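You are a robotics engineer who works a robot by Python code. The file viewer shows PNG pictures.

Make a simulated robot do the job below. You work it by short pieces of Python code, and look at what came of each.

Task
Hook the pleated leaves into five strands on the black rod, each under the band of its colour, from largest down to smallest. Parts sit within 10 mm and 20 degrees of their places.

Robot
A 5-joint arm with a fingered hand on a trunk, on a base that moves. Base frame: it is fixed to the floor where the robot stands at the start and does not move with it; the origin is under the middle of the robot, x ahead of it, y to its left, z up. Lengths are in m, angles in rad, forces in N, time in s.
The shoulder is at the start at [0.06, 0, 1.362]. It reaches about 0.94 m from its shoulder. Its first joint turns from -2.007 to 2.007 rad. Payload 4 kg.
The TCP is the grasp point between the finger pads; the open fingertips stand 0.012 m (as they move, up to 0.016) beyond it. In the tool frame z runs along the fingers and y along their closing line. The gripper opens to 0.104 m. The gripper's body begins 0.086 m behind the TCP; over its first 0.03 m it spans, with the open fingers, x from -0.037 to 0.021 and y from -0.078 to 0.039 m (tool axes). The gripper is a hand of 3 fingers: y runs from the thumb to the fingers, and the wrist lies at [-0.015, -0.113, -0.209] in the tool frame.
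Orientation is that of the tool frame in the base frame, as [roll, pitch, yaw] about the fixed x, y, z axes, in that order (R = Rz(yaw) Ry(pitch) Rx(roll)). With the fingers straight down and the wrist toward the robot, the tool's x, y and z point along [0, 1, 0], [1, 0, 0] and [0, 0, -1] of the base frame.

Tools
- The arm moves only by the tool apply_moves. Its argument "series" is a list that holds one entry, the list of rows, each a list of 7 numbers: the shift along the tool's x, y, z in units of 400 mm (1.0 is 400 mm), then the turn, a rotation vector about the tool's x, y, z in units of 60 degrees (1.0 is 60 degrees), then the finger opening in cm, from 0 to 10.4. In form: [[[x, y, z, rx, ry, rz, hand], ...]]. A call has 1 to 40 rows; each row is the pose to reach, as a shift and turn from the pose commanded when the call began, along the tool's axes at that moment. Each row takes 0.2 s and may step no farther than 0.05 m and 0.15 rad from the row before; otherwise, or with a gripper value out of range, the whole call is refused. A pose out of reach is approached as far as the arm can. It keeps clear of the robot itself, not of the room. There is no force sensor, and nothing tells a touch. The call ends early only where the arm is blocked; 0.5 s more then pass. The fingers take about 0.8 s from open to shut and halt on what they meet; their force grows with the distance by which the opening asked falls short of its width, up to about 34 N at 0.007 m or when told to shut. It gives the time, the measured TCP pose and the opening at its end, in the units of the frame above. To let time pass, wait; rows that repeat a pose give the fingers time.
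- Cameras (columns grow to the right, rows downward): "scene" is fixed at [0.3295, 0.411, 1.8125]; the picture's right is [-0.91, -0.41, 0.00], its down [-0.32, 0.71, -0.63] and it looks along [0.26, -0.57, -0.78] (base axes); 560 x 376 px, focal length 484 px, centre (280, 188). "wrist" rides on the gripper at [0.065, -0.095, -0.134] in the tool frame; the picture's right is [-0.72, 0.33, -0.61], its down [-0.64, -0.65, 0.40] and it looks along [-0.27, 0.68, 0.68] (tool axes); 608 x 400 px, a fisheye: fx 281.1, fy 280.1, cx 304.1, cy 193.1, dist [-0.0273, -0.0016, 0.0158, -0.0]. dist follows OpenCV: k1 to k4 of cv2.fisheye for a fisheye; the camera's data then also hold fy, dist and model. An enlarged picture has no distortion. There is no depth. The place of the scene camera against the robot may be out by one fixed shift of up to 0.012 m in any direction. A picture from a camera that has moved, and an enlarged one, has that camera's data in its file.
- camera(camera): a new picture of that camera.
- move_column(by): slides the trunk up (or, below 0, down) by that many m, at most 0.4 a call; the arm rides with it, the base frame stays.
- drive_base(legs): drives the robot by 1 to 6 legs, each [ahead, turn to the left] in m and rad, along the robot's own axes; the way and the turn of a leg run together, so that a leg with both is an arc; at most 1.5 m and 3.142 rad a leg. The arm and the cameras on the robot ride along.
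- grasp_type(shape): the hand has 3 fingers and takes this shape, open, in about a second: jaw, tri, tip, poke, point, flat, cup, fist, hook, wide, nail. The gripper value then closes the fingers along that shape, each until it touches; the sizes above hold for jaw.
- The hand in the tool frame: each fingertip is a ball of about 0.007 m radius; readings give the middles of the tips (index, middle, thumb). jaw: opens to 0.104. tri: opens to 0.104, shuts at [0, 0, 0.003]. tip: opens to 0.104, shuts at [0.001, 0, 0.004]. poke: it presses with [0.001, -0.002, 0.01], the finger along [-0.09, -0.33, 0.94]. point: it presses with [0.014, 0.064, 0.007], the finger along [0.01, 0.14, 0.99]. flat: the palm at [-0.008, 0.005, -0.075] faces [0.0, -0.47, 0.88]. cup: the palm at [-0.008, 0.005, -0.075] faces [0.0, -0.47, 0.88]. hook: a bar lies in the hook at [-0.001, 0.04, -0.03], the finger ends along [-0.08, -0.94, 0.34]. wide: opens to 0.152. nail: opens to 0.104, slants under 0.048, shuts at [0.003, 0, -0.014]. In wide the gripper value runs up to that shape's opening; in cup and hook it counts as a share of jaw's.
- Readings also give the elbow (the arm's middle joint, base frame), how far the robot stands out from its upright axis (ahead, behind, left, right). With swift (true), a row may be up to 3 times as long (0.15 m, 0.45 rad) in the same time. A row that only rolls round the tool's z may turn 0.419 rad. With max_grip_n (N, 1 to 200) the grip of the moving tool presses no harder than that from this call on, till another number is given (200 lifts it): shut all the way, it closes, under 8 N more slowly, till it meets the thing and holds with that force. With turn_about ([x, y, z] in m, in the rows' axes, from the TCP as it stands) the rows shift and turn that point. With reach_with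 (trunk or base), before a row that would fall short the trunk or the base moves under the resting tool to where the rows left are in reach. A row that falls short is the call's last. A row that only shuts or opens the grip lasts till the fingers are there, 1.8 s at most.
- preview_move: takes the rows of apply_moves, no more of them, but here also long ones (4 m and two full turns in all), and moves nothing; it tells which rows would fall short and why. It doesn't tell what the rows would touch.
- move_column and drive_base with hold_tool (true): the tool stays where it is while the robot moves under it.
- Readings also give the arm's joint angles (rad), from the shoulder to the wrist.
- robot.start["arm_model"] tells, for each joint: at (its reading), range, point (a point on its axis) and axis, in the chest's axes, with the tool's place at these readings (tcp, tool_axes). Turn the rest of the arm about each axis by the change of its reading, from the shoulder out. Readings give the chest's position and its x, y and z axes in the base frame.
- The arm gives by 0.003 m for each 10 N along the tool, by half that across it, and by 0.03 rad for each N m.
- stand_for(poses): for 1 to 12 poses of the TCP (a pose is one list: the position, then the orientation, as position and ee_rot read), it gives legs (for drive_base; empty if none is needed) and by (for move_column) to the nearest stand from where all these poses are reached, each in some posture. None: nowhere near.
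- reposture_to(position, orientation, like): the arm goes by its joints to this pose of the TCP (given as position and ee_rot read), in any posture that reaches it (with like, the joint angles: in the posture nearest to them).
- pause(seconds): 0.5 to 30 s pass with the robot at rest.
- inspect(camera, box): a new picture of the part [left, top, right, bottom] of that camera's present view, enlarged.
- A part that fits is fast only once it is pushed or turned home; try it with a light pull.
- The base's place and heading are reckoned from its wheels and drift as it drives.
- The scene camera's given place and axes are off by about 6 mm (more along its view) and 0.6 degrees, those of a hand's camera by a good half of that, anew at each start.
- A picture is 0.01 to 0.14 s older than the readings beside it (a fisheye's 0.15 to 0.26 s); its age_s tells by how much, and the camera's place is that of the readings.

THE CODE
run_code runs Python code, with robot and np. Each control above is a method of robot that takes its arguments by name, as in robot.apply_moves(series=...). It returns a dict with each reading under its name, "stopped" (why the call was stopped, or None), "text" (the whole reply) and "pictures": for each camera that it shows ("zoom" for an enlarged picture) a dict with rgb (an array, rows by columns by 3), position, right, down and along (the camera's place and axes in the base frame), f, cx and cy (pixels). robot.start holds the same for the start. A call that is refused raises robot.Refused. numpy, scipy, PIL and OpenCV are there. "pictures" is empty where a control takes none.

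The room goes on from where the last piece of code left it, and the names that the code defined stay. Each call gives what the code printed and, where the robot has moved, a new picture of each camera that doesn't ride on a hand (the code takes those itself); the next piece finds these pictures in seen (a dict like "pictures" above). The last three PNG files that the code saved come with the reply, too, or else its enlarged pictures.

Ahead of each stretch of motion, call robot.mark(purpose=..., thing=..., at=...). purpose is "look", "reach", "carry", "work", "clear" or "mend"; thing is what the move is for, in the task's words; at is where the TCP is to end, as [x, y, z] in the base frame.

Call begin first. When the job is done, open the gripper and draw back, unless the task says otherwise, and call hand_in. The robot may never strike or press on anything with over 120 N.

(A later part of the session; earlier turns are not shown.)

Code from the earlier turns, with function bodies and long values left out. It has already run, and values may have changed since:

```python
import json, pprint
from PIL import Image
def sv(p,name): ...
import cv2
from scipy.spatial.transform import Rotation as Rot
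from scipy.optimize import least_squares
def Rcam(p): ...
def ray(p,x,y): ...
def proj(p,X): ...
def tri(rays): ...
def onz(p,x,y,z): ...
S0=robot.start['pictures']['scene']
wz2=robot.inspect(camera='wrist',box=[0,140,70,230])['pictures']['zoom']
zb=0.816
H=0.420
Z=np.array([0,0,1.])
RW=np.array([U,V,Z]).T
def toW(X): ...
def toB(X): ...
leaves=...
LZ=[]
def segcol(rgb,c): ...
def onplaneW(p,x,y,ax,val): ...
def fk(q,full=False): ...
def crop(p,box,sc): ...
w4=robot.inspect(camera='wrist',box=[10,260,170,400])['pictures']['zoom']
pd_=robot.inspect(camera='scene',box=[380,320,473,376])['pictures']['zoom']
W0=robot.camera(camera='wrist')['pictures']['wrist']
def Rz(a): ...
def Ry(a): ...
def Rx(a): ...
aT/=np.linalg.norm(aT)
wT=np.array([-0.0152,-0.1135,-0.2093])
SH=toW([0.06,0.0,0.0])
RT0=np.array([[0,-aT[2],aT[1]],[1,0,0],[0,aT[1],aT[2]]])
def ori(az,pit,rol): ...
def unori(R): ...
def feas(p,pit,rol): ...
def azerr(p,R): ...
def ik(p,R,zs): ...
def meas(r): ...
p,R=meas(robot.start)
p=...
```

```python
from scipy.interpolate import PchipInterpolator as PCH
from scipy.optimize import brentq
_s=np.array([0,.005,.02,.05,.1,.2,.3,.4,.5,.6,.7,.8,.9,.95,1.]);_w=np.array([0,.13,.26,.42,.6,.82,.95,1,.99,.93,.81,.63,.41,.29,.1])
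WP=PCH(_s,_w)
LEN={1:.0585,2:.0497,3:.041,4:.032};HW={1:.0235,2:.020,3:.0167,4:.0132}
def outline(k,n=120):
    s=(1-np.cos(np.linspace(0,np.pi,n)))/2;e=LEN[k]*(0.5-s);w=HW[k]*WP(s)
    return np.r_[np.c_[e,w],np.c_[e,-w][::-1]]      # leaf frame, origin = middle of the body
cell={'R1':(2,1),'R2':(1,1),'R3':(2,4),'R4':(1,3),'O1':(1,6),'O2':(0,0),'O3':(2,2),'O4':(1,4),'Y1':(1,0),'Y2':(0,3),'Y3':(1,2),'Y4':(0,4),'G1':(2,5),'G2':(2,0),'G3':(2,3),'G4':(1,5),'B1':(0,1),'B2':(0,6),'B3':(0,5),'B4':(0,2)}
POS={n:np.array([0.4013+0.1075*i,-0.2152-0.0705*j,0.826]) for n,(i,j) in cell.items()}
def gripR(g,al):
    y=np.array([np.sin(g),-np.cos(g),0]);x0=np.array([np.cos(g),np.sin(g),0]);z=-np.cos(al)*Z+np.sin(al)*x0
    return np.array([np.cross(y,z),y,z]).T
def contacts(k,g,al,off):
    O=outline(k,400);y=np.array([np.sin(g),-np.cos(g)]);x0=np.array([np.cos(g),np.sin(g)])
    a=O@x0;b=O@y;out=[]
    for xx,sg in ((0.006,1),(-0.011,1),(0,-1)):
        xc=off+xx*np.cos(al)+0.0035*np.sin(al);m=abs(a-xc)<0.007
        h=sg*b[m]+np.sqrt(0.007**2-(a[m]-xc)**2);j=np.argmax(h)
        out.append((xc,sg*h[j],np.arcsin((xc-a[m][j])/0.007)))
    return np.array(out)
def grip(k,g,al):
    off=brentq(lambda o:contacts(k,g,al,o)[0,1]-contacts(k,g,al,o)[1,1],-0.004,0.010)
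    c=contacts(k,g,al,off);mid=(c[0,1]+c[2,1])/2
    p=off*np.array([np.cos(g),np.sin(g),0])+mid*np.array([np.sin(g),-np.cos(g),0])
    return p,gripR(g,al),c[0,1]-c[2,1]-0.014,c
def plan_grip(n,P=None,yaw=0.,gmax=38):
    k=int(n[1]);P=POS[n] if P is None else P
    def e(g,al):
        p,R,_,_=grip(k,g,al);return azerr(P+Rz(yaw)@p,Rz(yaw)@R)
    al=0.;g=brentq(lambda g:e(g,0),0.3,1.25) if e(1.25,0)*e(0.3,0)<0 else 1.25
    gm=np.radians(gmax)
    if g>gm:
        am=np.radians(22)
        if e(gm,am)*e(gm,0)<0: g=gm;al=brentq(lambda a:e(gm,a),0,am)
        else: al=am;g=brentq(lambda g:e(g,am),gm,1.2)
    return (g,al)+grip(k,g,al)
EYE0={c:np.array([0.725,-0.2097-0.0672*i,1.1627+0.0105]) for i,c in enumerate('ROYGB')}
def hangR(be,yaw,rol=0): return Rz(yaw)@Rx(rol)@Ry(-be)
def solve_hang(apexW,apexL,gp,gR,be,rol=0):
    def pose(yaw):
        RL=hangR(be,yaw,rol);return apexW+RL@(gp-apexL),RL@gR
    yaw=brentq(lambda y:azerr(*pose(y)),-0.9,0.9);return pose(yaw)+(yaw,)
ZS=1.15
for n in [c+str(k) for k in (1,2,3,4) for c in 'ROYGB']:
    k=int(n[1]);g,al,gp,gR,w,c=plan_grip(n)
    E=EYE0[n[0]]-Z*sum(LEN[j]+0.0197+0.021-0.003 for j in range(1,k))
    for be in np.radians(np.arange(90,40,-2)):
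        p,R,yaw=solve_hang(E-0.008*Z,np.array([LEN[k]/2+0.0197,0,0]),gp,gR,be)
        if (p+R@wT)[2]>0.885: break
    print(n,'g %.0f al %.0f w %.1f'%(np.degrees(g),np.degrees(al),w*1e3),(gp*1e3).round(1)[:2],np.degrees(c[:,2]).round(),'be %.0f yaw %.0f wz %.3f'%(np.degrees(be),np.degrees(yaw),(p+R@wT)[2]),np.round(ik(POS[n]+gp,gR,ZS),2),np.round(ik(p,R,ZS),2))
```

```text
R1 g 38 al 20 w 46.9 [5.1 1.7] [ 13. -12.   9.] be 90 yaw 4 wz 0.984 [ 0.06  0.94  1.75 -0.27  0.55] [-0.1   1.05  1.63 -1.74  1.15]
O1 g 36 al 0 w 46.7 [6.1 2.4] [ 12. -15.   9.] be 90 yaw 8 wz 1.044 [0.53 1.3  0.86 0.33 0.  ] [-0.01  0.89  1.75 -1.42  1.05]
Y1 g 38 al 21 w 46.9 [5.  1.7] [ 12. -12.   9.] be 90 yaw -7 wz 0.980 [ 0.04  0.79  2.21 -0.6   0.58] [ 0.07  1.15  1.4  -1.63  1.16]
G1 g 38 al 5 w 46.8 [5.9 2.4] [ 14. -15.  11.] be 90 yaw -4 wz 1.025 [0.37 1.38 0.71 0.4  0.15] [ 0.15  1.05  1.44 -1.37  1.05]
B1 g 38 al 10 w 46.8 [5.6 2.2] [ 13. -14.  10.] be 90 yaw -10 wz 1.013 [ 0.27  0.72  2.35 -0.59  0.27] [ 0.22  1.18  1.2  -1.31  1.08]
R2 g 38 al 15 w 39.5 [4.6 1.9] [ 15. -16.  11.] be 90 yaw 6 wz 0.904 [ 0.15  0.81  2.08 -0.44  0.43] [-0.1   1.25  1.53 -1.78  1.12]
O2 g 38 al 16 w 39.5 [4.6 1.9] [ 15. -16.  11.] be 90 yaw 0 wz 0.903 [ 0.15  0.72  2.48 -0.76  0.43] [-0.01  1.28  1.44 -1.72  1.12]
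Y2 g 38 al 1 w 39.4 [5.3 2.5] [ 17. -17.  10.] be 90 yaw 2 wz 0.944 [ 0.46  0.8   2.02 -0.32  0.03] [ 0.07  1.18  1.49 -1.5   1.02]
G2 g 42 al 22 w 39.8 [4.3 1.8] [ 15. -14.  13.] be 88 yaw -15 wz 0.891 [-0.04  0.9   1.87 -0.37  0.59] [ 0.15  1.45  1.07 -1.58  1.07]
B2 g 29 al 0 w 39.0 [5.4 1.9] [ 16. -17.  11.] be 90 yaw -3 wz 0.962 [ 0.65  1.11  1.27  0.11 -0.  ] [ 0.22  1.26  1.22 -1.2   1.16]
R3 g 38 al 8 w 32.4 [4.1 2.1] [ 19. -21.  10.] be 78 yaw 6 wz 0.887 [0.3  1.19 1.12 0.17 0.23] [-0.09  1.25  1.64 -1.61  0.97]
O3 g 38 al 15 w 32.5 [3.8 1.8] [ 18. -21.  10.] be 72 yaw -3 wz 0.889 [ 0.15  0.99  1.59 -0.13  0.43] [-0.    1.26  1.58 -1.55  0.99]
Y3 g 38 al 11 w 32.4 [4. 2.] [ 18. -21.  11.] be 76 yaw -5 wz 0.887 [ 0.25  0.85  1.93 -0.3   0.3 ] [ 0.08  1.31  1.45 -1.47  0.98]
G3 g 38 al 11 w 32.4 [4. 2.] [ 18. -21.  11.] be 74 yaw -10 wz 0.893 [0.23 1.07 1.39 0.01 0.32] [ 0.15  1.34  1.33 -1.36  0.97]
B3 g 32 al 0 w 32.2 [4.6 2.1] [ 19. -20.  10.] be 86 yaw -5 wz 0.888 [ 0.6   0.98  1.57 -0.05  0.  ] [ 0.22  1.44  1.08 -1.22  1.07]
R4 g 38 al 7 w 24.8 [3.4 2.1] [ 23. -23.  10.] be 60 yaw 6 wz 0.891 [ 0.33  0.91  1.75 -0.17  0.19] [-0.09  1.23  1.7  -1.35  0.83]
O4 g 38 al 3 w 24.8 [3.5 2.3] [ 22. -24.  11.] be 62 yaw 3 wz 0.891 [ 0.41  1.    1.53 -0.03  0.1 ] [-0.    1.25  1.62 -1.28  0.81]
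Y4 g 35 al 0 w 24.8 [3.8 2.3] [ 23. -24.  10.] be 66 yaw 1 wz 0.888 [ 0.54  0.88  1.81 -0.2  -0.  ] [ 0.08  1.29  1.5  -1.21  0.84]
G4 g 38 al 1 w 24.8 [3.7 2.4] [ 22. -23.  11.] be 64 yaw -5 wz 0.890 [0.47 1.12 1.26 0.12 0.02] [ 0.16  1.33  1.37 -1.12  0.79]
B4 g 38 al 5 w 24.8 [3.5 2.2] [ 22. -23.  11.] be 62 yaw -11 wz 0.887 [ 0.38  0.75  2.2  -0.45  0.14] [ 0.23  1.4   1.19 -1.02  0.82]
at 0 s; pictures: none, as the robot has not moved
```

```python
import re
def tips_at(row):
    t=robot.preview_move(series=[[row]])['text'];m=re.search(r'base frame\): (\[\[.*?\]\])',t);return np.array(json.loads(m.group(1)))
def read_cmd(gap=10.4):
    a=[tips_at(list(np.eye(3)[i]*s*5)+[0,0,0,gap]).mean(0) for i in range(3) for s in (1,-1)]
    M=np.array([(a[2*i]-a[2*i+1])/4 for i in range(3)]).T
    return np.mean(a,0),Rot.from_matrix(M).as_matrix()
c,Rc=read_cmd();ft=np.array(robot.start['fingertips']).mean(0)
print(c-Rc@ft,Rot.from_matrix(Rc).as_euler('xyz'))
print(robot.preview_move(series=[[[0,0,0,0,0,0,10.4]]]).keys())
```

```text
Traceback (most recent call last):
  File "code16", line 8, in <module>
    c,Rc=read_cmd();ft=np.array(robot.start['fingertips']).mean(0)
         ~~~~~~~~^^
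  File "code16", line 5, in read_cmd
    a=[tips_at(list(np.eye(3)[i]*s*5)+[0,0,0,gap]).mean(0) for i in range(3) for s in (1,-1)]
       ~~~~~~~^^^^^^^^^^^^^^^^^^^^^^^^^^^^^^^^^^^^
  File "code16", line 3, in tips_at
    t=robot.preview_move(series=[[row]])['text'];m=re.search(r'base frame\): (\[\[.*?\]\])',t);return np.array(json.loads(m.group(1)))
      ~~~~~~~~~~~~~~~~~~^^^^^^^^^^^^^^^^
Refused: 5.0 is not a number from -3.75 to 3.75
at 0 s; pictures: none, as the robot has not moved
```

```python
def read_cmd(gap=10.4):
    a=[tips_at(list(np.eye(3)[i]*s*3.5)+[0,0,0,gap]).mean(0) for i in range(3) for s in (1,-1)]
    M=np.array([(a[2*i]-a[2*i+1])/2.8 for i in range(3)]).T
    return np.mean(a,0),Rot.from_matrix(M).as_matrix()
c,Rc=read_cmd();ft=np.array(robot.start['fingertips']).mean(0)
print(c-Rc@ft,Rot.from_matrix(Rc).as_euler('xyz'))
print(robot.preview_move(series=[[[0,0,0,0,0,0,10.4]]]).keys())
```

```text
[ 0.3072 -0.5723  1.203 ] [ 3.1416 -0.0058  0.375 ]
dict_keys(['stopped', 'text', 'every row is in reach', 'fingertips at the last pose, as now bent (base frame)', 'pictures'])
at 0 s; pictures: scene
```

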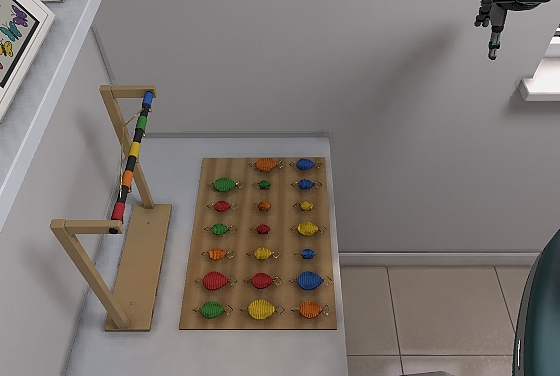

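```python
from scipy.interpolate import CubicSpline
from scipy.ndimage import gaussian_filter1d
ST=dict(p=toW(c-Rc@ft),R=RW.T@Rc,gap=10.4,last=robot.start)
LOG=[]
def state():
    az,pit,rol=unori(ST['R']);return np.r_[ST['p'],pit,rol,ST['gap']]
def wp(p,R,gap):
    az,pit,rol=unori(R);return np.r_[p,pit,rol,gap]
def make_rows(wps,speeds,rnd=0.02,wmax=0.62,acc=0.5):
    """wps: list of 6-vectors (p,pit,rol,gap) after the present state; speeds m/s per leg; corners rounded by rnd"""
    P=[state()]+[np.array(w,float) for w in wps]
    if np.isscalar(speeds): speeds=[speeds]*len(wps)
    rn=[rnd]*len(wps) if np.isscalar(rnd) else list(rnd)
    def dist(a,b): return max(np.linalg.norm(a[:3]-b[:3]),0.15*np.linalg.norm(a[3:5]-b[3:5]),1e-6)
    D=[];Vv=[];cur=P[0]
    for i in range(1,len(P)):
        if i<len(P)-1:
            d0,d1=dist(P[i-1],P[i]),dist(P[i],P[i+1]);r0=min(rn[i-1],0.5*d0);r1=min(rn[i-1],0.5*d1)
            a=P[i]+(P[i-1]-P[i])*r0/d0;b=P[i]+(P[i+1]-P[i])*r1/d1
        else: a=P[i]
        for t in np.linspace(0,1,40,endpoint=False): D.append(cur+(a-cur)*t);Vv.append(speeds[i-1])
        if i<len(P)-1:
            for t in np.linspace(0,1,20,endpoint=False): D.append((1-t)**2*a+2*t*(1-t)*P[i]+t*t*b);Vv.append(speeds[i-1]*(1-t)+speeds[i]*t)
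            cur=b
    D.append(P[-1]);Vv.append(speeds[-1]);D=np.array(D);Vv=np.array(Vv)
    Rs=Rot.from_matrix([feas(d[:3],d[3],d[4]) for d in D])
    dp=np.linalg.norm(np.diff(D[:,:3],axis=0),axis=1);dr=(Rs[1:]*Rs[:-1].inv()).magnitude()
    ds=np.maximum(np.maximum(dp,0.15*dr),1e-7)
    dtm=np.maximum(np.maximum(dp/Vv[1:],dr/wmax),np.maximum(abs(np.diff(D[:,5]))/10,1e-7))
    v=np.r_[0,np.minimum((ds/dtm)[1:],(ds/dtm)[:-1]),0]
    for i in range(1,len(v)): v[i]=min(v[i],np.sqrt(v[i-1]**2+2*acc*ds[i-1]))
    for i in range(len(v)-2,-1,-1): v[i]=min(v[i],np.sqrt(v[i+1]**2+2*acc*ds[i]))
    T=np.r_[0,np.cumsum(2*ds/np.maximum(v[1:]+v[:-1],1e-9))]
    n=max(1,int(np.ceil(T[-1]/0.2)));tt=np.linspace(0,T[-1],n+1)[1:]
    return np.array([np.interp(tt,T,D[:,j]) for j in range(6)]).T
def send(Q,preview=False,**kw):
    r=None
    for i0 in range(0,len(Q),40):
        p0,R0=ST['p'],ST['R'];rows=[]
        for q in Q[i0:i0+40]:
            R=feas(q[:3],q[3],q[4])
            rows.append([float(x) for x in np.r_[R0.T@(q[:3]-p0)/0.4,Rot.from_matrix(R0.T@R).as_rotvec()/(np.pi/3),np.clip(q[5],0,10.4)]])
        if preview: return robot.preview_move(series=[rows])['text'].split('\n')[0]
        r=robot.apply_moves(series=[rows],**kw)
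        ST.update(p=q[:3].copy(),R=R,gap=q[5],last=r)
        pm,Rm=meas(r);LOG.append((ST['p'],ST['R'],pm,Rm,r))
        if r['stopped']: print('STOPPED',r['text']);raise RuntimeError('stopped')
    print('t %.1f n %d'%(r['clock'],len(Q)),'p',pm,'err mm',((pm-ST['p'])*1e3).round(1),'mrad',(Rot.from_matrix(Rm@ST['R'].T).as_rotvec()*1e3).round(1),'gap',r['finger_gap'])
    return r
def go(wps,speeds,rnd=0.02,preview=False,**kw): return send(make_rows(wps,speeds,rnd),preview,**kw)
def mark(pu,th,p): robot.mark(purpose=pu,thing=th,at=[float(x) for x in toB(p[:3])])
CN=dict(R='red',O='orange',Y='yellow',G='green',B='blue');SN={1:'largest',2:'second largest',3:'third largest',4:'smallest'}
def nm(n): return '%s %s pleated leaf'%(SN[int(n[1])],CN[n[0]])
g,al,gp,gR,w,c_=plan_grip('R1')
mark('reach',nm('R1'),POS['R1']+gp)
r=robot.move_column(by=-0.2);print(r['text'])
c,Rc=read_cmd();ft=np.array(r['fingertips']).mean(0)
print(c-Rc@ft,Rot.from_matrix(Rc).as_euler('xyz'))
ST.update(p=toW(c-Rc@ft),R=RW.T@Rc,last=r)
pre=wp(POS['R1']+gp-gR[:,2]*0.06,gR,7.0)
mid=state()*0.35+pre*0.65;mid[2]=0.96
print(mid,pre,go([mid],0.22,preview=True))
r=go([mid],0.22);print(r['text'])
Wa=robot.camera(camera='wrist')['pictures']['wrist'];sv(Wa,'a.png')
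```

```text
clock: 3.0
position: [0.3069, -0.5725, 1.0026]
ee_rot: [-3.14, -0.005, 0.374]
finger_gap: 0.1036
shape: jaw
fingertips: [[0.0059, 0.0578, 0.0036], [-0.0109, 0.0586, 0.0033], [-0.0003, -0.0579, 0.0021]]
joint angles: [1.189, 0.599, 0.0, 1.709, 0.0, 0.187, 0.01]
elbow: [0.1442, -0.2052, 1.4236]
trunk travel left (down, up): [-0.675, 0.315]
robot x, y, heading: [0.0, -0.0001, 0.002]
stands out: [0.344, 0.286, 0.326, 0.651]
chest position: [-0.0004, 0.0005, 1.1642]
chest axes: [[1.0, 0.0, -0.0001], [0.0, 1.0, 0.0002], [0.0001, -0.0002, 1.0]]
[ 0.3072 -0.5723  1.003 ] [ 3.1416 -0.0058  0.375 ]
[ 0.4098 -0.4196  0.96    2.4458  0.3584  8.19  ] [ 0.6051 -0.2967  0.8823  2.4189  0.5462  7.    ] every row is in reach
t 5.9 n 12 p [ 0.4081 -0.4193  0.9587] err mm [-1.7  0.2 -1.3] mrad [ 2.7  2.  -3.2] gap 0.0824
clock: 5.9
position: [0.5436, -0.2165, 0.9587]
ee_rot: [3.127, -0.226, 0.818]
finger_gap: 0.0824
shape: jaw
fingertips: [[0.0062, 0.0483, 0.004], [-0.0117, 0.0485, 0.0045], [0.0002, -0.0491, 0.0035]]
joint angles: [0.469, 0.487, 0.0, 2.136, 0.0, -0.175, 0.36]
elbow: [0.2323, -0.0855, 1.4507]
joints allow a turn about the tool's z of: [0.0, 0.0]
trunk travel left (down, up): [-0.675, 0.315]
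robot x, y, heading: [0.0, -0.0001, 0.002]
stands out: [0.595, 0.286, 0.326, 0.326]
chest position: [-0.0005, 0.0007, 1.1642]
chest axes: [[1.0, 0.0, 0.0], [0.0, 1.0, 0.0], [0.0, 0.0, 1.0]]
at 6 s; pictures: scene, a.png
```

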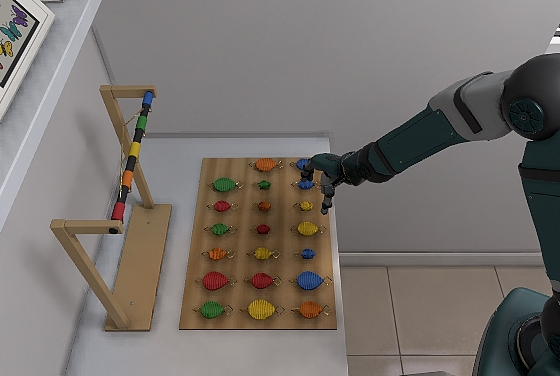

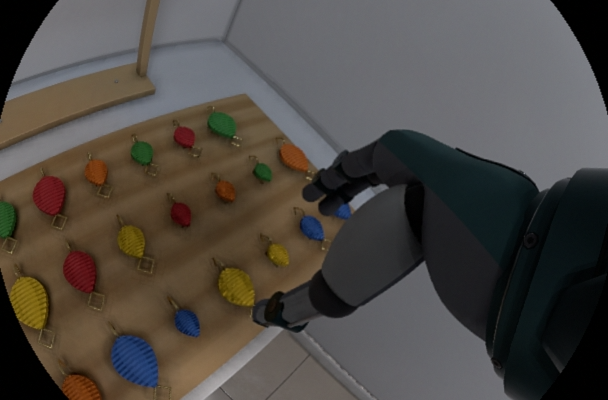

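```python
def zoom_at(cam,X,half,full=None):
    """enlarged picture round table-frame point X; half = half width in px of the plain view"""
    if cam=='scene':
        x,y=proj(S0,toB(X))[0];b=[x-half,y-half*376/560,x+half,y+half*376/560];Wd,Hd=560,376
    else:
        x,y=proj(full,toB(X))[0];b=[x-half,y-half,x+half,y+half];Wd,Hd=608,400
    b=[int(round(max(0,b[0]))),int(round(max(0,b[1]))),int(round(min(Wd,b[2]))),int(round(min(Hd,b[3])))]
    return robot.inspect(camera=cam,box=b)['pictures']['zoom']
CAL=[]
def grab_cal(full,names,half=40):
    out={}
    for n in names:
        x,y=proj(full,toB(POS[n]))[0]
        if 20<x<588 and 20<y<380:
            out[n]=zoom_at('wrist',POS[n],half,full);CAL.append((n,out[n],meas(ST['last'])))
    return out
za=grab_cal(Wa,['R1','R2','B1','B4','Y3','O3','R4','G3','R3','G1','G4','O4','Y4','Y1','Y2','B3'])
sv(za['B1'],'a.png');sv(za['B4'],'b.png');sv(za['R2'],'c.png')
print({a:b for a,b in za['B1'].items() if a!='rgb'},za['B1']['rgb'].shape)
```

```text
{'position': array([ 0.4963, -0.1252,  1.1023]), 'right': array([-0.3399, -0.83  ,  0.4423]), 'down': array([-0.8353,  0.0503, -0.5475]), 'along': array([ 0.4322, -0.5555, -0.7103]), 'f': 912.7, 'cx': 1081.8, 'cy': -541.4, 'age_s': 0.213} (608, 608, 3)
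at 6 s; pictures: a.png, b.png, c.png
```

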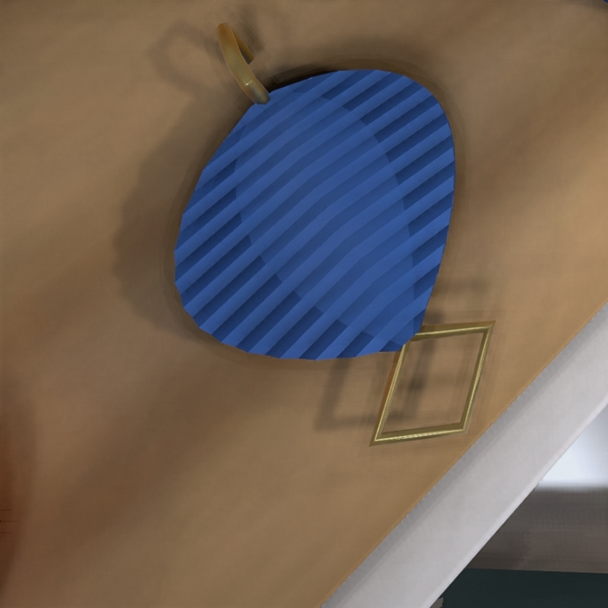

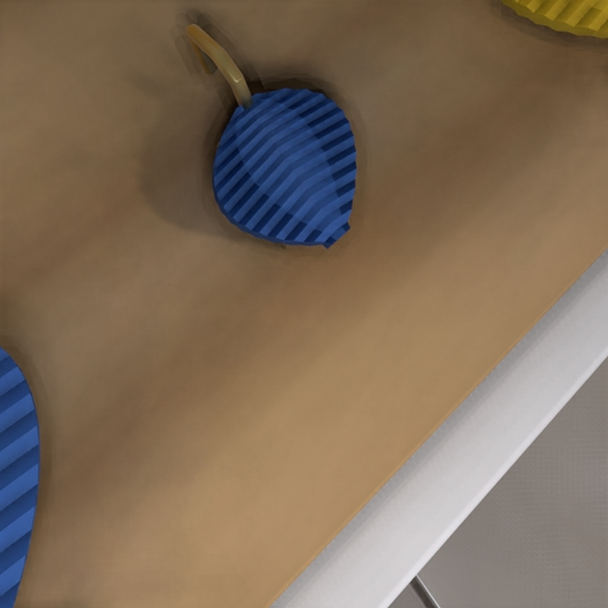

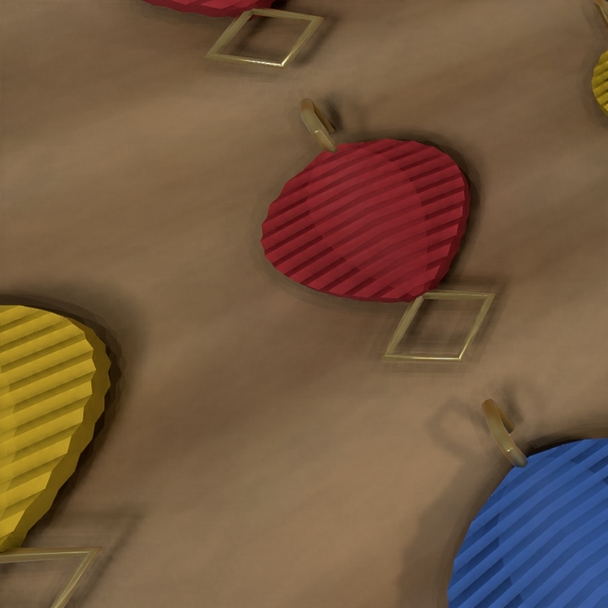

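```python
r=go([pre],0.2);print(r['text'])
Wb=robot.camera(camera='wrist')['pictures']['wrist'];sv(Wb,'a.png')
zb_=grab_cal(Wb,['R1','R2','O3','G3','Y3','R4','R3','G2','Y1'],55)
print(zb_.keys());sv(zb_['R1'],'b.png')
sh=zoom_at('scene',ST['p']+np.array([-0.07,0.02,0.09]),75);sv(sh,'c.png')
```

```text
t 8.2 n 9 p [ 0.6039 -0.2964  0.8809] err mm [-1.2  0.3 -1.4] mrad [0.2 2.3 1.9] gap 0.071
clock: 8.2
position: [0.6723, -0.0244, 0.8809]
ee_rot: [-3.14, -0.349, 1.054]
finger_gap: 0.071
shape: jaw
fingertips: [[0.0066, 0.0424, 0.0042], [-0.011, 0.0415, 0.0041], [0.0001, -0.0427, 0.0024]]
joint angles: [0.091, 0.82, 0.0, 1.829, 0.0, -0.229, 0.545]
elbow: [0.3327, -0.0251, 1.3661]
joints allow a turn about the tool's z of: [0.0, 0.0]
trunk travel left (down, up): [-0.675, 0.315]
robot x, y, heading: [0.0, -0.0001, 0.002]
stands out: [0.728, 0.286, 0.326, 0.326]
chest position: [-0.0003, 0.0008, 1.1642]
chest axes: [[1.0, 0.0, -0.0002], [0.0, 1.0, -0.0001], [0.0002, 0.0001, 1.0]]
dict_keys(['R1', 'O3', 'G3', 'Y3', 'R4', 'R3', 'G2'])
at 8 s; pictures: scene, a.png, b.png, c.png
```

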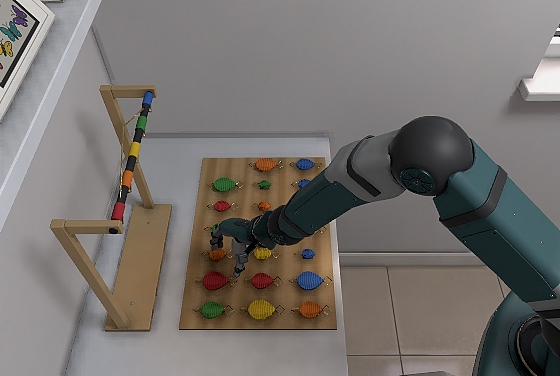

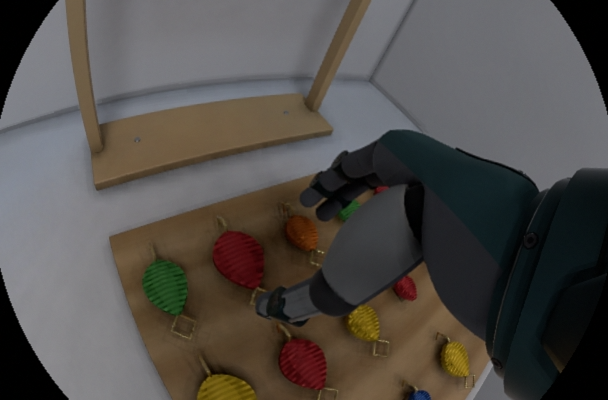

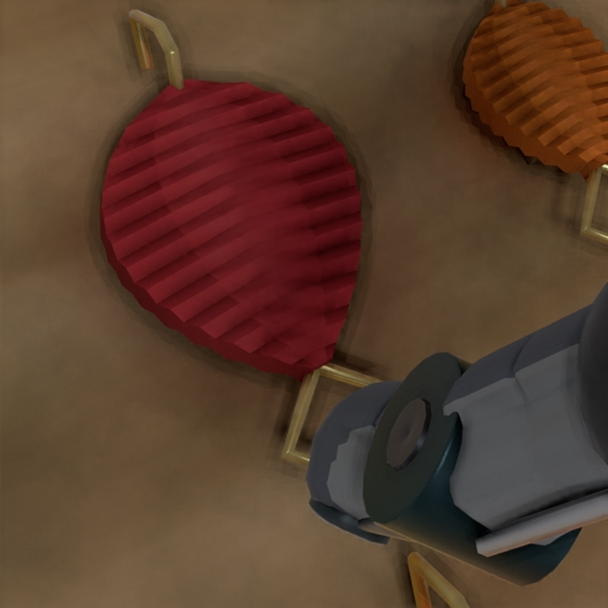

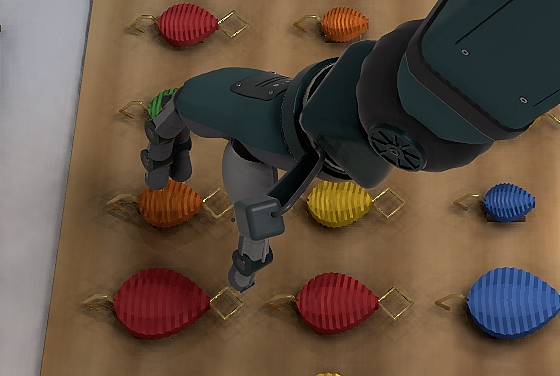

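```python
for n in ('R2','Y2'):
    x,y={'R2':(303,362),'Y2':(455,358)}[n]
    p=robot.inspect(camera='wrist',box=[x-38,y-38,x+38,y+38])['pictures']['zoom'];CAL.append((n,p,meas(ST['last'])))
NDIR=24;DIRS=np.array([[np.cos(a),np.sin(a)] for a in np.arange(NDIR)*2*np.pi/NDIR])
def segleaf(rgb,c):
    f=cv2.GaussianBlur(rgb,(0,0),0.8).astype(float)+1;r,g,b=f[...,0],f[...,1],f[...,2]
    m={'R':(g/r<0.48)&(b/g>0.85),'O':(g/r<0.62)&(g/r>0.3)&(b/r<0.3)&(b/g<0.7),'Y':(g/r>0.72)&(b/g<0.36),'G':(g/r>1.15)&(g/b>1.2),'B':(b/r>1.45)&(b/g>1.25)}[c]
    m=cv2.morphologyEx(m.astype(np.uint8),cv2.MORPH_CLOSE,np.ones((3,3),np.uint8))
    return m
def blob(p,c,xy,op):
    m=cv2.morphologyEx(segleaf(p['rgb'],c),cv2.MORPH_OPEN,cv2.getStructuringElement(cv2.MORPH_ELLIPSE,(op,op)))
    n,lab,st,ce=cv2.connectedComponentsWithStats(m)
    if n<2: return None
    k=1+np.argmin([np.hypot(*(ce[j]-xy))+(1e3 if st[j,4]<400 else 0) for j in range(1,n)])
    return max(cv2.findContours((lab==k).astype(np.uint8),cv2.RETR_EXTERNAL,cv2.CHAIN_APPROX_NONE)[0],key=len)[:,0].astype(float)
names=[n for c,x,y in leaves for n in POS if n[0]==c and np.linalg.norm(proj(S0,toB(POS[n]))[0]-[x,y])<6]
OBS=[]
for n,p in zip(names,LZ): OBS.append(dict(n=n,p=p,cam='s',cs=blob(p,n[0],[280,188],7)))
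ps=meas(robot.start)
for n,p,po in [('B2',wz2,ps)]+CAL:
    xy=proj(p,toB(POS[n]))[0];sc=p['f']/np.linalg.norm(toB(POS[n])-p['position'])
    OBS.append(dict(n=n,p=p,cam='w',po=po,cs=blob(p,n[0],xy,int(sc*0.003)|1)))
def sheet(items,cols,sz,name):
    M=Image.new('RGB',(cols*sz,((len(items)+cols-1)//cols)*sz))
    for k,im in enumerate(items):
        im=Image.fromarray(im);im.thumbnail((sz,sz),Image.LANCZOS);M.paste(im,(sz*(k%cols),sz*(k//cols)))
    M.save(name)
its=[]
for k,o in enumerate(OBS):
    im=o['p']['rgb'].copy()
    if o['cs'] is not None: cv2.polylines(im,[o['cs'].astype(np.int32)],True,(255,255,255),2)
    cv2.putText(im,'%d %s'%(k,o['n']),(10,50),0,1.6,(0,255,255),4);its.append(im)
sheet(its,8,180,'a.png')
```

```text
at 8 s; pictures: a.png
```

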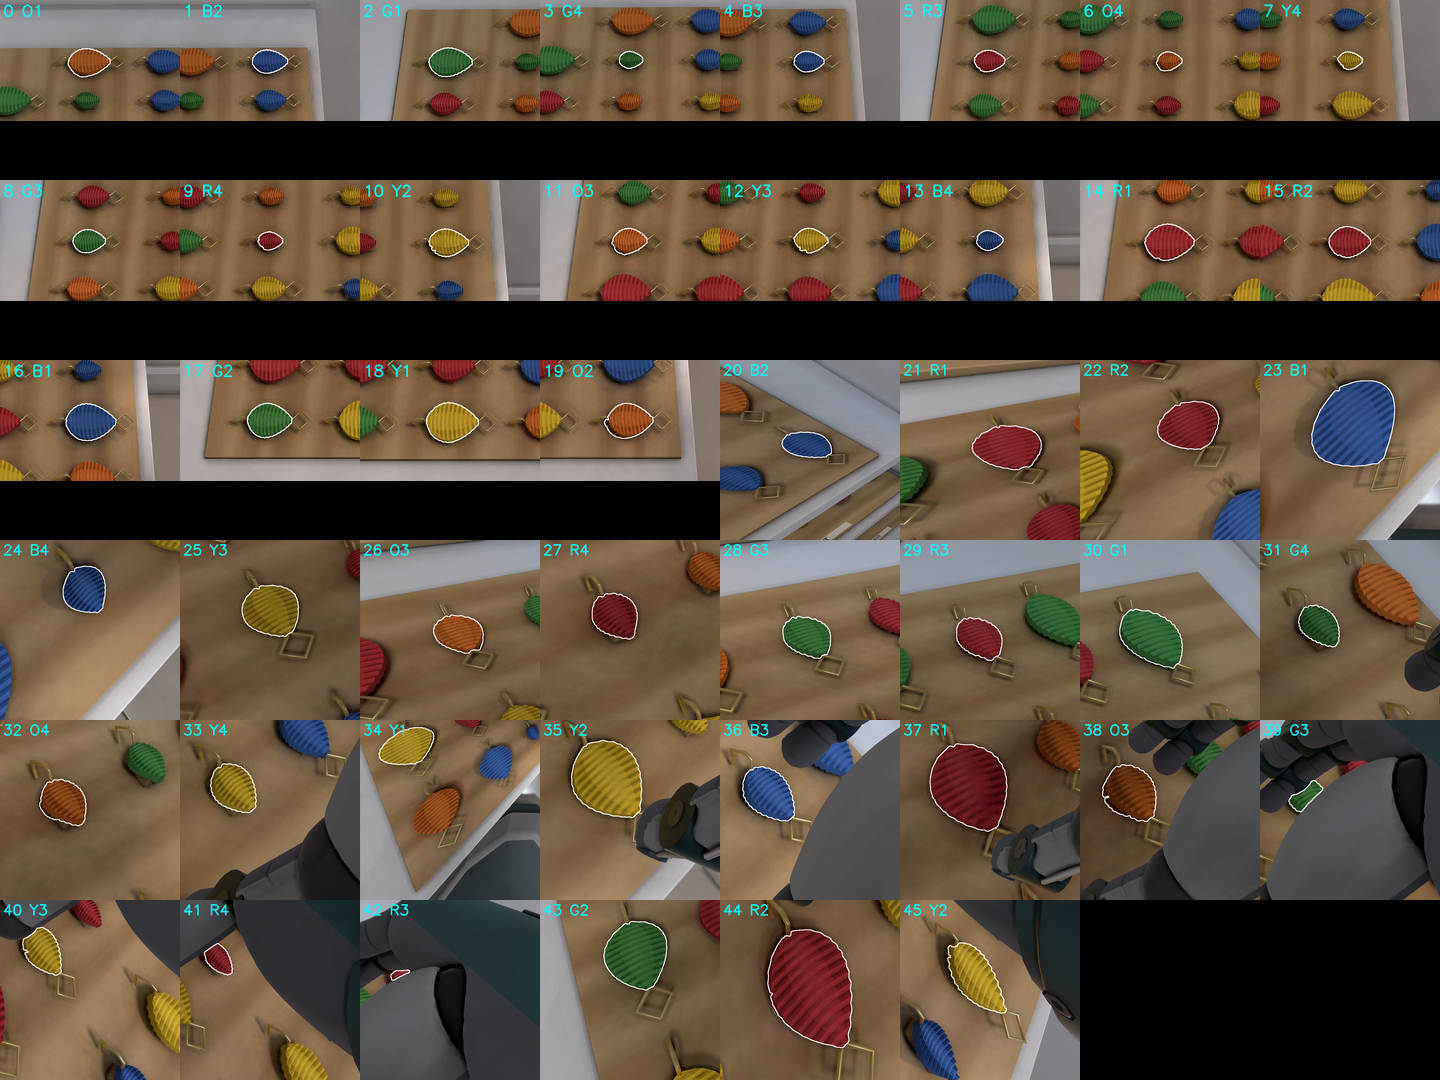

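```python
use=[o for k,o in enumerate(OBS) if k not in (39,40,41,42)]
SS=np.array([0,.02,.05,.1,.2,.3,.4,.5,.6,.7,.8,.9,.95,1.]);W0_=np.array([.1,.26,.42,.6,.82,.95,1,.99,.93,.81,.63,.41,.29,.1])
def body(L,hw,ht,w=W0_,wt=None):
    s=(1-np.cos(np.linspace(0,np.pi,25)))/2;ww=PCH(SS,w)(s);tt=ww if wt is None else PCH(SS,wt)(s);a=np.arange(16)*2*np.pi/16
    return np.c_[np.repeat(L*(0.5-s),16),np.outer(hw*ww,np.cos(a)).ravel(),np.outer(ht*tt,np.sin(a)).ravel()]
def camW(p,x,po=None):
    """corrected camera (table frame): position, R ; x = 6 offsets (tool axes for wrist, table axes for scene)"""
    o=toW(p['position']);Rc_=RW.T@Rcam(p)
    if po is None: return o+x[:3],Rot.from_rotvec(x[3:]).as_matrix()@Rc_
    Rt=po[1];return o+Rt@x[:3],Rot.from_rotvec(Rt@x[3:]).as_matrix()@Rc_
def prj(p,cam,X):
    c=(np.atleast_2d(X)-cam[0])@cam[1];return np.c_[p['f']*c[:,0]/c[:,2]+p['cx'],p['f']*c[:,1]/c[:,2]+p['cy']]
for o in use: o['sup']=((o['cs']+0.5)@DIRS.T).max(0)+0.4
def unpack(x):
    return dict(w=x[0:6],s=x[6:12],grid=x[12:18],L=x[18:22],hw=x[22:26],ht=x[26:30],zk=x[30:34],prof=W0_+x[34:48],jit=x[48:88].reshape(20,2))
NN=list(cell)
def lpos(P,n):
    i,j=cell[n];g=P['grid'];return np.r_[g[:2],0]+Rz(g[2])@np.array([g[3]*i,-g[4]*j,0])+np.r_[P['jit'][NN.index(n)],P['zk'][int(n[1])-1]+g[5]]
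def res(x):
    P=unpack(x);out=[];B=[body(P['L'][k],P['hw'][k],P['ht'][k],P['prof'])@Rz(P['grid'][2]).T for k in range(4)]
    for o in use:
        cam=camW(o['p'],P['w'],o['po']) if o['cam']=='w' else camW(o['p'],P['s'])
        X=lpos(P,o['n']);q=prj(o['p'],cam,B[int(o['n'][1])-1]+X);sc=o['p']['f']/((X-cam[0])@cam[1][:,2])
        out.append(((q@DIRS.T).max(0)-o['sup'])/sc/0.0012)
    out+=[P['w'][:3]/0.003,P['w'][3:]/0.005,P['s'][:3]/0.01,P['s'][3:]/0.01,(P['prof']-W0_)/0.05,P['jit'].ravel()/0.0003,P['zk']/0.002]
    return np.concatenate(out)
x0=np.r_[np.zeros(12),0.4013,-0.2152,0,0.1075,0.0705,0.826,[LEN[k] for k in LEN],[HW[k] for k in HW],[0.45*HW[k] for k in HW],np.zeros(4+14+40)]
sol=least_squares(res,x0,x_scale=0.01,loss='soft_l1',f_scale=0.5,max_nfev=30);P=unpack(sol.x)
for k,v in P.items(): print(k,(v*1000).round(1).tolist())
rr=res(sol.x)[:len(use)*NDIR].reshape(-1,NDIR)*1.2;print(np.sqrt((rr**2).mean(1)).round(2))
print('sd',(np.sqrt(np.diag(np.linalg.inv(sol.jac.T@sol.jac)))[:18]*1e3).round(1))
```

```text
w [-15.4, -9.5, -0.7, -1.5, 1.0, 13.3]
s [-10.1, 1.5, -13.6, 5.0, -10.5, 1.8]
grid [402.7, -214.1, -1.4, 108.6, 71.0, 798.2]
L [59.1, 50.7, 41.9, 33.1]
hw [23.3, 19.8, 16.4, 12.9]
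ht [15.1, 13.8, 12.4, 11.2]
zk [-0.2, 0.1, 0.1, 0.1]
prof [96.8, 263.5, 418.5, 582.7, 816.1, 948.5, 1004.0, 993.0, 925.8, 801.6, 647.7, 413.4, 293.9, 172.4]
jit [[-0.3, -0.1], [-0.0, -0.0], [0.1, 0.0], [0.2, -0.0], [-0.4, 0.3], [0.1, 0.1], [-0.0, 0.2], [0.3, 0.3], [-0.4, 0.0], [-0.3, -0.0], [0.1, -0.1], [0.3, -0.1], [-0.5, -0.0], [0.1, -0.1], [0.1, 0.0], [0.2, -0.0], [-0.4, 0.1], [-0.6, -0.2], [-0.0, -0.0], [0.4, -0.1]]
[0.71 0.27 0.42 0.24 0.24 0.49 1.18 0.41 0.16 0.49 0.27 1.18 0.4  0.22 0.38 0.51 0.3  0.3  0.28 1.98 0.54 0.53 0.41 0.41 0.23 0.34 0.73 0.25 0.38
 0.66 0.54 0.33 0.59 0.22 0.52 0.33 0.24 0.44 1.41 0.34 0.47 0.82]
sd [2.9 4.8 3.3 2.1 2.1 4.1 4.6 3.6 6.1 2.8 2.9 4.1 2.9 4.4 4.1 0.5 0.3 3.4]
at 8 s; pictures: none, as the robot has not moved
```

```python
po=meas(ST['last']);ftW=po[0]+np.array(ST['last']['fingertips'])@po[1].T
zf=zoom_at('wrist',ftW[:2].mean(0),36,Wb);zt=zoom_at('wrist',ftW[2],36,Wb);zs_=zoom_at('scene',ftW.mean(0),46)
its=[]
for p,pp in ((zf,po),(zt,po),(zs_,None)):
    cam=camW(p,np.zeros(6),pp);im=np.clip(p['rgb']*1.6,0,255).astype(np.uint8)
    for X in ftW:
        a=np.linspace(0,2*np.pi,40);d=(X-cam[0])/np.linalg.norm(X-cam[0]);e1=np.cross(d,Z);e1/=np.linalg.norm(e1);e2=np.cross(d,e1)
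        q=prj(p,cam,X+0.007*(np.outer(np.cos(a),e1)+np.outer(np.sin(a),e2)));cv2.polylines(im,[(q*16).astype(np.int32)],True,(0,255,255),1,cv2.LINE_AA,4)
    its.append(im)
for im,f in zip(its,'abc'): Image.fromarray(im).save(f+'.png')
print(po[1].T@(toW(Wb['position'])-po[0]))
```

```text
[ 0.0669 -0.0958 -0.1361]
at 8 s; pictures: a.png, b.png, c.png
```

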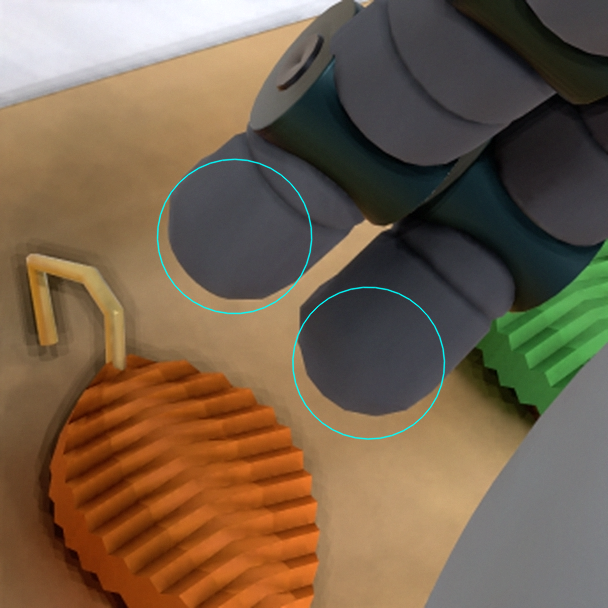

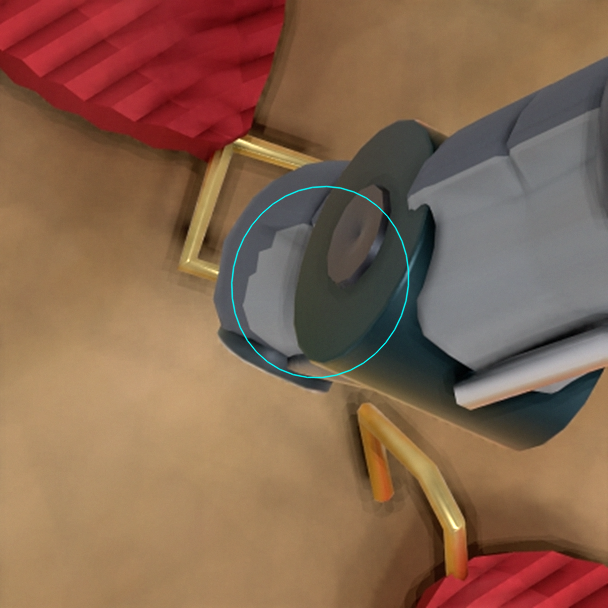

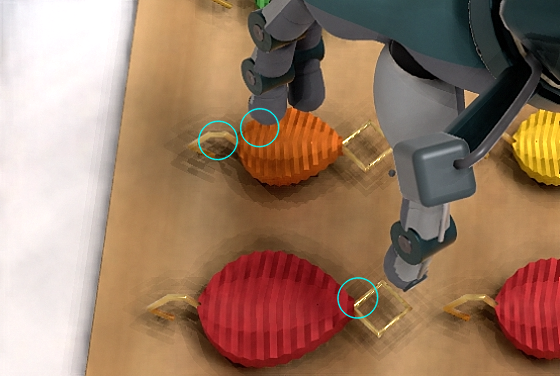

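```python
for Wx,pp in ((W0,ps),(Wa,CAL[0][2]),(Wb,po)):
    print((pp[1].T@(toW(Wx['position'])-pp[0])*1e3).round(2),Rot.from_matrix(pp[1].T@RW.T@Rcam(Wx)).as_rotvec())
FT=[(zf,po,ftW[0],(245,223),.0006),(zf,po,ftW[1],(376,339),.0006),(zt,po,ftW[2],(312,268),.0012),(zs_,None,ftW[0],(265,104),.001),(zs_,None,ftW[1],(306,93),.001),(zs_,None,ftW[2],(404,268),.0012)]
views={}
for o in use:
    if o['cam']=='w': o['view']=views.setdefault(tuple(o['po'][0].round(4)),len(views))
def sq(r,c=1.): return np.sign(r)*np.sqrt(2*c*c*(np.sqrt(1+(r/c)**2)-1))
def res(x):
    P=unpack(x);vn=x[88:].reshape(-1,6);out=[];B=[body(P['L'][k],P['hw'][k],P['ht'][k],P['prof'])@Rz(P['grid'][2]).T for k in range(4)]
    for o in use:
        cam=camW(o['p'],P['w']+vn[o['view']],o['po']) if o['cam']=='w' else camW(o['p'],P['s'])
        X=lpos(P,o['n']);q=prj(o['p'],cam,B[int(o['n'][1])-1]+X);sc=o['p']['f']/((X-cam[0])@cam[1][:,2])
        out.append(sq(((q@DIRS.T).max(0)-o['sup'])/sc/0.0004)/3)
    for p,pp,X,xy,sd in FT:
        cam=camW(p,P['w'],pp) if pp is not None else camW(p,P['s']);sc=p['f']/((X-cam[0])@cam[1][:,2])
        out.append((prj(p,cam,X)[0]-xy)/sc/sd)
    out+=[P['w'][:3]/0.002,P['w'][3:]/0.004,P['s'][:3]/0.008,P['s'][3:]/0.007,(P['prof']-W0_)/0.05,P['jit'].ravel()/0.0003,P['zk']/0.002,(vn/[.0003,.0003,.0003,.001,.001,.001]).ravel()]
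    return np.concatenate(out)
sol=least_squares(res,np.r_[x0,np.zeros(6*len(views))],x_scale=0.01,max_nfev=40);P=unpack(sol.x)
for k,v in P.items(): print(k,(v*1000).round(1).tolist())
print((sol.x[88:]*1e3).round(1))
rr=res(sol.x);print(np.sqrt((rr[:len(use)*NDIR].reshape(-1,NDIR)**2).mean(1)).round(2),rr[len(use)*NDIR:][:12])
print('sd',(np.sqrt(np.diag(np.linalg.inv(sol.jac.T@sol.jac)))[:18]*1e3).round(1),sol.status)
```

```text
[  64.12  -96.17 -134.43] [-0.6793  0.8382  2.344 ]
[  65.6   -95.   -133.66] [-0.6769  0.8379  2.3413]
[  66.94  -95.76 -136.07] [-0.6766  0.8364  2.3468]
w [-1.1, -1.9, -1.0, 1.8, 6.4, 1.8]
s [0.6, 4.1, -1.4, 7.3, -10.9, 11.8]
grid [418.0, -214.0, 8.4, 109.6, 71.6, 799.8]
L [59.8, 51.3, 42.4, 33.4]
hw [23.5, 20.0, 16.5, 12.9]
ht [15.5, 13.4, 12.6, 11.4]
zk [-0.4, 0.2, 0.1, 0.1]
prof [89.2, 261.0, 408.9, 581.0, 813.7, 946.8, 1007.2, 991.7, 928.7, 801.2, 647.3, 406.4, 305.9, 157.4]
jit [[-0.1, -0.0], [-0.1, -0.0], [0.0, -0.0], [0.1, -0.1], [-0.2, 0.1], [0.1, 0.1], [0.1, 0.1], [0.2, 0.1], [-0.2, 0.0], [-0.2, -0.0], [0.1, -0.1], [0.3, -0.0], [-0.3, -0.1], [0.1, 0.1], [0.1, 0.0], [0.1, 0.0], [-0.2, 0.0], [-0.3, -0.1], [0.1, 0.1], [0.3, -0.2]]
[ 0.2 -0.1 -0.1  0.4  1.8 -0.5 -0.4 -0.1 -0.1 -0.3 -1.6  1.2 -0.1  0.1  0.  -0.3 -0.4 -0.2]
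[0.45 0.21 0.37 0.22 0.2  0.34 0.59 0.28 0.13 0.34 0.22 0.57 0.27 0.2  0.31 0.35 0.26 0.21 0.23 0.77 0.34 0.36 0.28 0.29 0.27 0.25 0.4  0.19 0.27
 0.39 0.38 0.26 0.39 0.24 0.38 0.24 0.25 0.23 0.59 0.28 0.35 0.47] [-1.4047 -0.8068 -1.0057  0.6044  0.9357 -1.0994  0.8074  0.2024  0.9289 -0.2936  0.5615 -1.9504]
sd [0.7 1.  1.1 1.9 1.4 1.7 2.7 2.1 2.7 2.3 2.2 1.8 0.5 0.8 1.7 0.3 0.2 1.9] 2
at 8 s; pictures: none, as the robot has not moved
```

```python
zo=zoom_at('wrist',lpos(P,'O3'),34,Wb);zg=zoom_at('wrist',lpos(P,'G2'),42,Wb)
def br(p,g=1.5): return np.clip(p['rgb']*g,0,255).astype(np.uint8)
sheet([br(za['G1'],1.3),br(za['G4'],1.6),br(zo),br(zg)],2,608,'a.png')
```

```text
at 8 s; pictures: a.png
```

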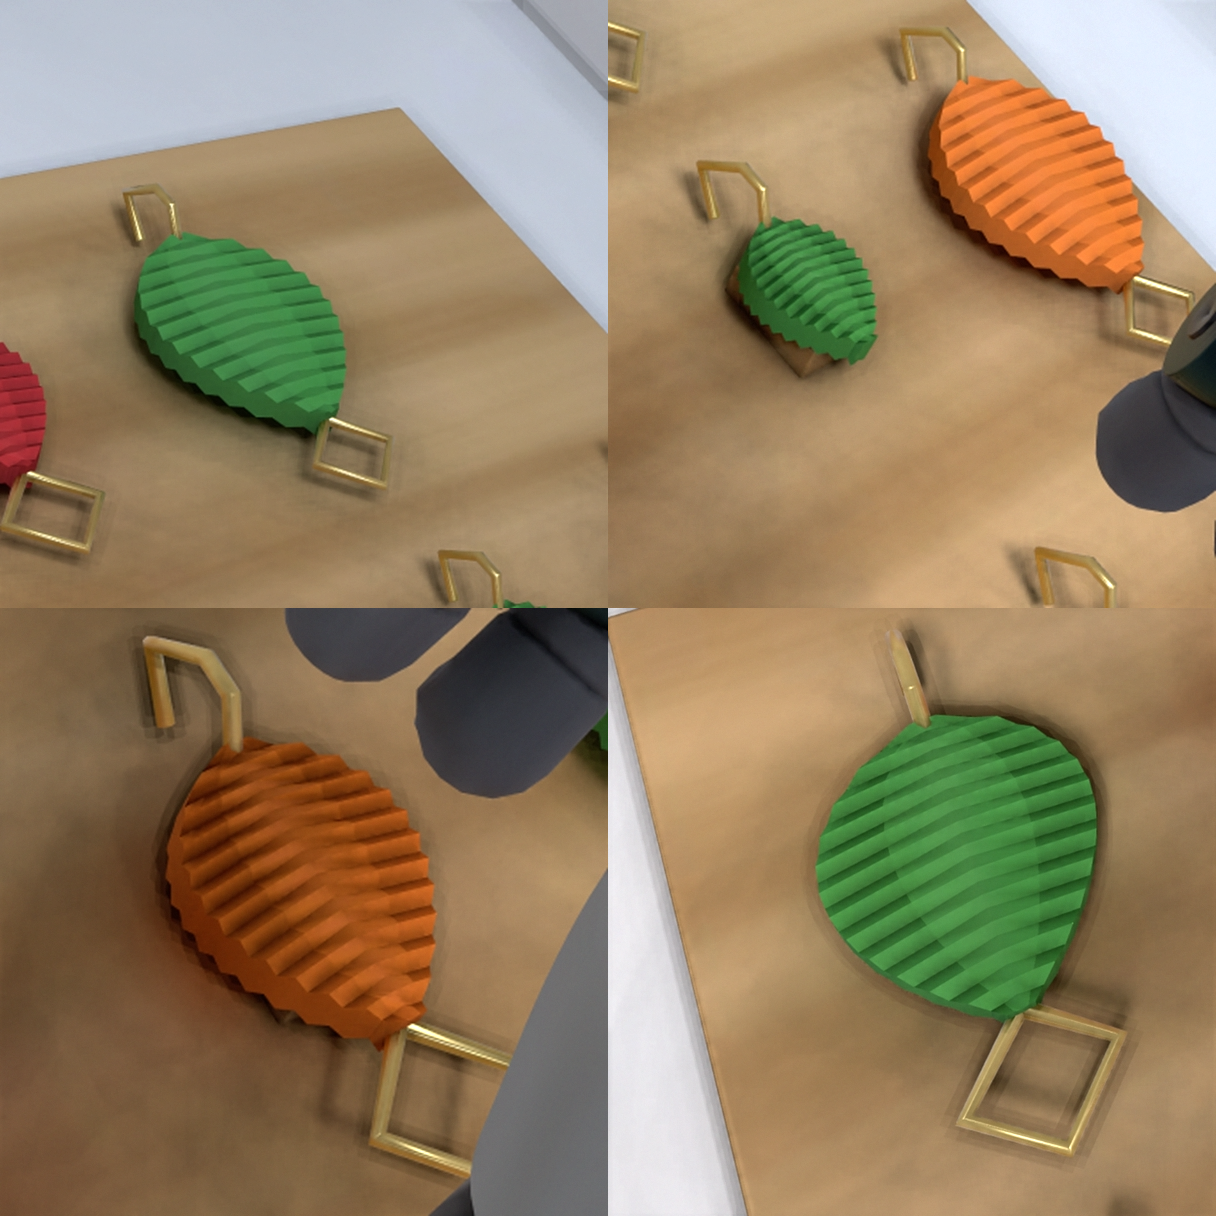

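```python
MOUNT_p=np.array([0.065,-0.095,-0.134])
MOUNT_R=Rot.from_matrix([pp[1].T@RW.T@Rcam(Wx) for Wx,pp in ((W0,ps),(Wa,CAL[0][2]),(Wb,po))]).mean().as_matrix()
def camG(p,x,po=None):
    o=toW(p['position']);Rc_=RW.T@Rcam(p)
    if po is None: return o+x[:3],Rot.from_rotvec(x[3:]).as_matrix()@Rc_
    Rt=po[1];return o+Rt@x[:3],Rot.from_rotvec(Rt@x[3:]).as_matrix()@Rc_
def camT(p,x,po=None):
    if po is None: return camG(p,x)
    return po[0]+po[1]@(MOUNT_p+x[:3]),po[1]@Rot.from_rotvec(x[3:]).as_matrix()@MOUNT_R
def body(L,hw,ht,w=W0_,sh=(0.6,0.4)):
    s=(1-np.cos(np.linspace(0,np.pi,25)))/2;ww=PCH(SS,w)(s);tt=ht*np.abs(ww)**sh[1]
    a=np.array([1,.5,0,-.5,-1]*2);b=np.array([sh[0],1-(1-sh[0])*.25,1,1-(1-sh[0])*.25,sh[0]]);b=np.r_[b,-b]
    return np.c_[np.repeat(L*(0.5-s),10),np.outer(hw*ww,a).ravel(),np.outer(tt,b).ravel()]
use=[o for o in use if o['n'][0]!='O' or o['cam']=='w' and o is not OBS[38]]
def res(x,camW,sv_):
    P=unpack(x);vn=x[90:].reshape(-1,6);out=[];B=[body(P['L'][k],P['hw'][k],P['ht'][k],P['prof'],x[88:90])@Rz(P['grid'][2]).T for k in range(4)]
    for o in use:
        cam=camW(o['p'],P['w']+vn[o['view']],o['po']) if o['cam']=='w' else camW(o['p'],P['s'])
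        X=lpos(P,o['n']);q=prj(o['p'],cam,B[int(o['n'][1])-1]+X);sc=o['p']['f']/((X-cam[0])@cam[1][:,2])
        out.append(sq(((q@DIRS.T).max(0)-o['sup'])/sc/0.0003)/3)
    for p,pp,X,xy,sd in FT:
        cam=camW(p,P['w']+(vn[2] if camW is camG else 0),pp) if pp is not None else camW(p,P['s']);sc=p['f']/((X-cam[0])@cam[1][:,2])
        out.append((prj(p,cam,X)[0]-xy)/sc/sd)
    out+=[P['w'][:3]/0.002,P['w'][3:]/0.004,P['s'][:3]/0.008,P['s'][3:]/0.007,(P['prof']-W0_)/0.05,P['jit'].ravel()/0.0002,P['zk']/0.002,(vn/sv_).ravel()]
    return np.concatenate(out)
FITS={}
for nm_,cf,sv_ in (('given',camG,[.001]*3+[.002]*3),('tcp',camT,[.0004]*3+[.0015]*3)):
    sol=least_squares(res,np.r_[x0,0.6,0.4,np.zeros(6*len(views))],x_scale=0.01,max_nfev=40,args=(cf,sv_));P=unpack(sol.x);FITS[nm_]=sol
    print(nm_,sol.cost,sol.x[88:90])
    for k,v in P.items():
        if k!='jit':print(k,(v*1000).round(1).tolist())
    print((sol.x[90:]*1e3).round(1), lpos(P,'R1'))
    print('sd',(np.sqrt(np.diag(np.linalg.inv(sol.jac.T@sol.jac)))[:18]*1e3).round(1))
```

```text
given 59.93826495334229 [0.7199 0.1371]
w [-0.1, -1.5, -0.7, 1.3, 2.5, 3.3]
s [2.0, 5.1, -1.2, 6.6, -10.1, 10.5]
grid [417.8, -214.2, 7.5, 109.6, 71.7, 799.5]
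L [59.1, 50.5, 41.5, 32.7]
hw [22.7, 19.3, 15.9, 12.4]
ht [5.1, -4.8, 4.7, 4.6]
zk [-0.3, 0.1, 0.2, 0.1]
prof [83.3, 244.6, 392.2, 575.7, 818.6, 955.1, 1014.8, 1000.5, 935.6, 797.9, 633.2, 416.2, 274.3, 136.1]
[ 1.  -0.2 -0.5  0.3  2.9 -0.6 -0.7 -0.5 -0.5 -0.3 -0.9  1.9 -0.4  0.3  0.9  0.3 -1.4 -0.5] [ 0.6375 -0.2843  0.7992]
sd [0.9 1.1 1.2 2.  1.7 2.4 2.5 2.4 3.3 2.1 1.9 2.5 0.7 0.9 2.5 0.4 0.3 2. ]
tcp 58.658486964473184 [0.6904 0.1592]
w [0.9, -1.5, -0.5, 1.0, 1.7, 3.0]
s [2.8, 4.9, -4.3, 5.2, -10.0, 9.7]
grid [418.3, -214.8, 6.7, 109.4, 71.6, 799.2]
L [59.0, 50.4, 41.4, 32.7]
hw [22.7, 19.3, 15.9, 12.4]
ht [5.3, 5.1, 4.9, 4.8]
zk [-0.3, 0.0, 0.2, 0.1]
prof [84.7, 245.3, 392.3, 575.2, 818.7, 955.2, 1014.7, 1000.2, 934.9, 797.7, 633.6, 416.7, 274.9, 138.1]
[ 0.2 -0.1 -0.1  0.6  2.2 -0.6 -0.5  0.1  0.1 -0.3 -2.2  0.8 -0.  -0.1 -0.2 -0.3 -0.6  1. ] [ 0.6375 -0.285   0.7989]
sd [0.7 1.  1.1 1.7 1.4 1.8 2.4 2.  2.6 2.  1.9 1.9 0.5 0.9 1.8 0.3 0.2 1.9]
at 8 s; pictures: none, as the robot has not moved
```

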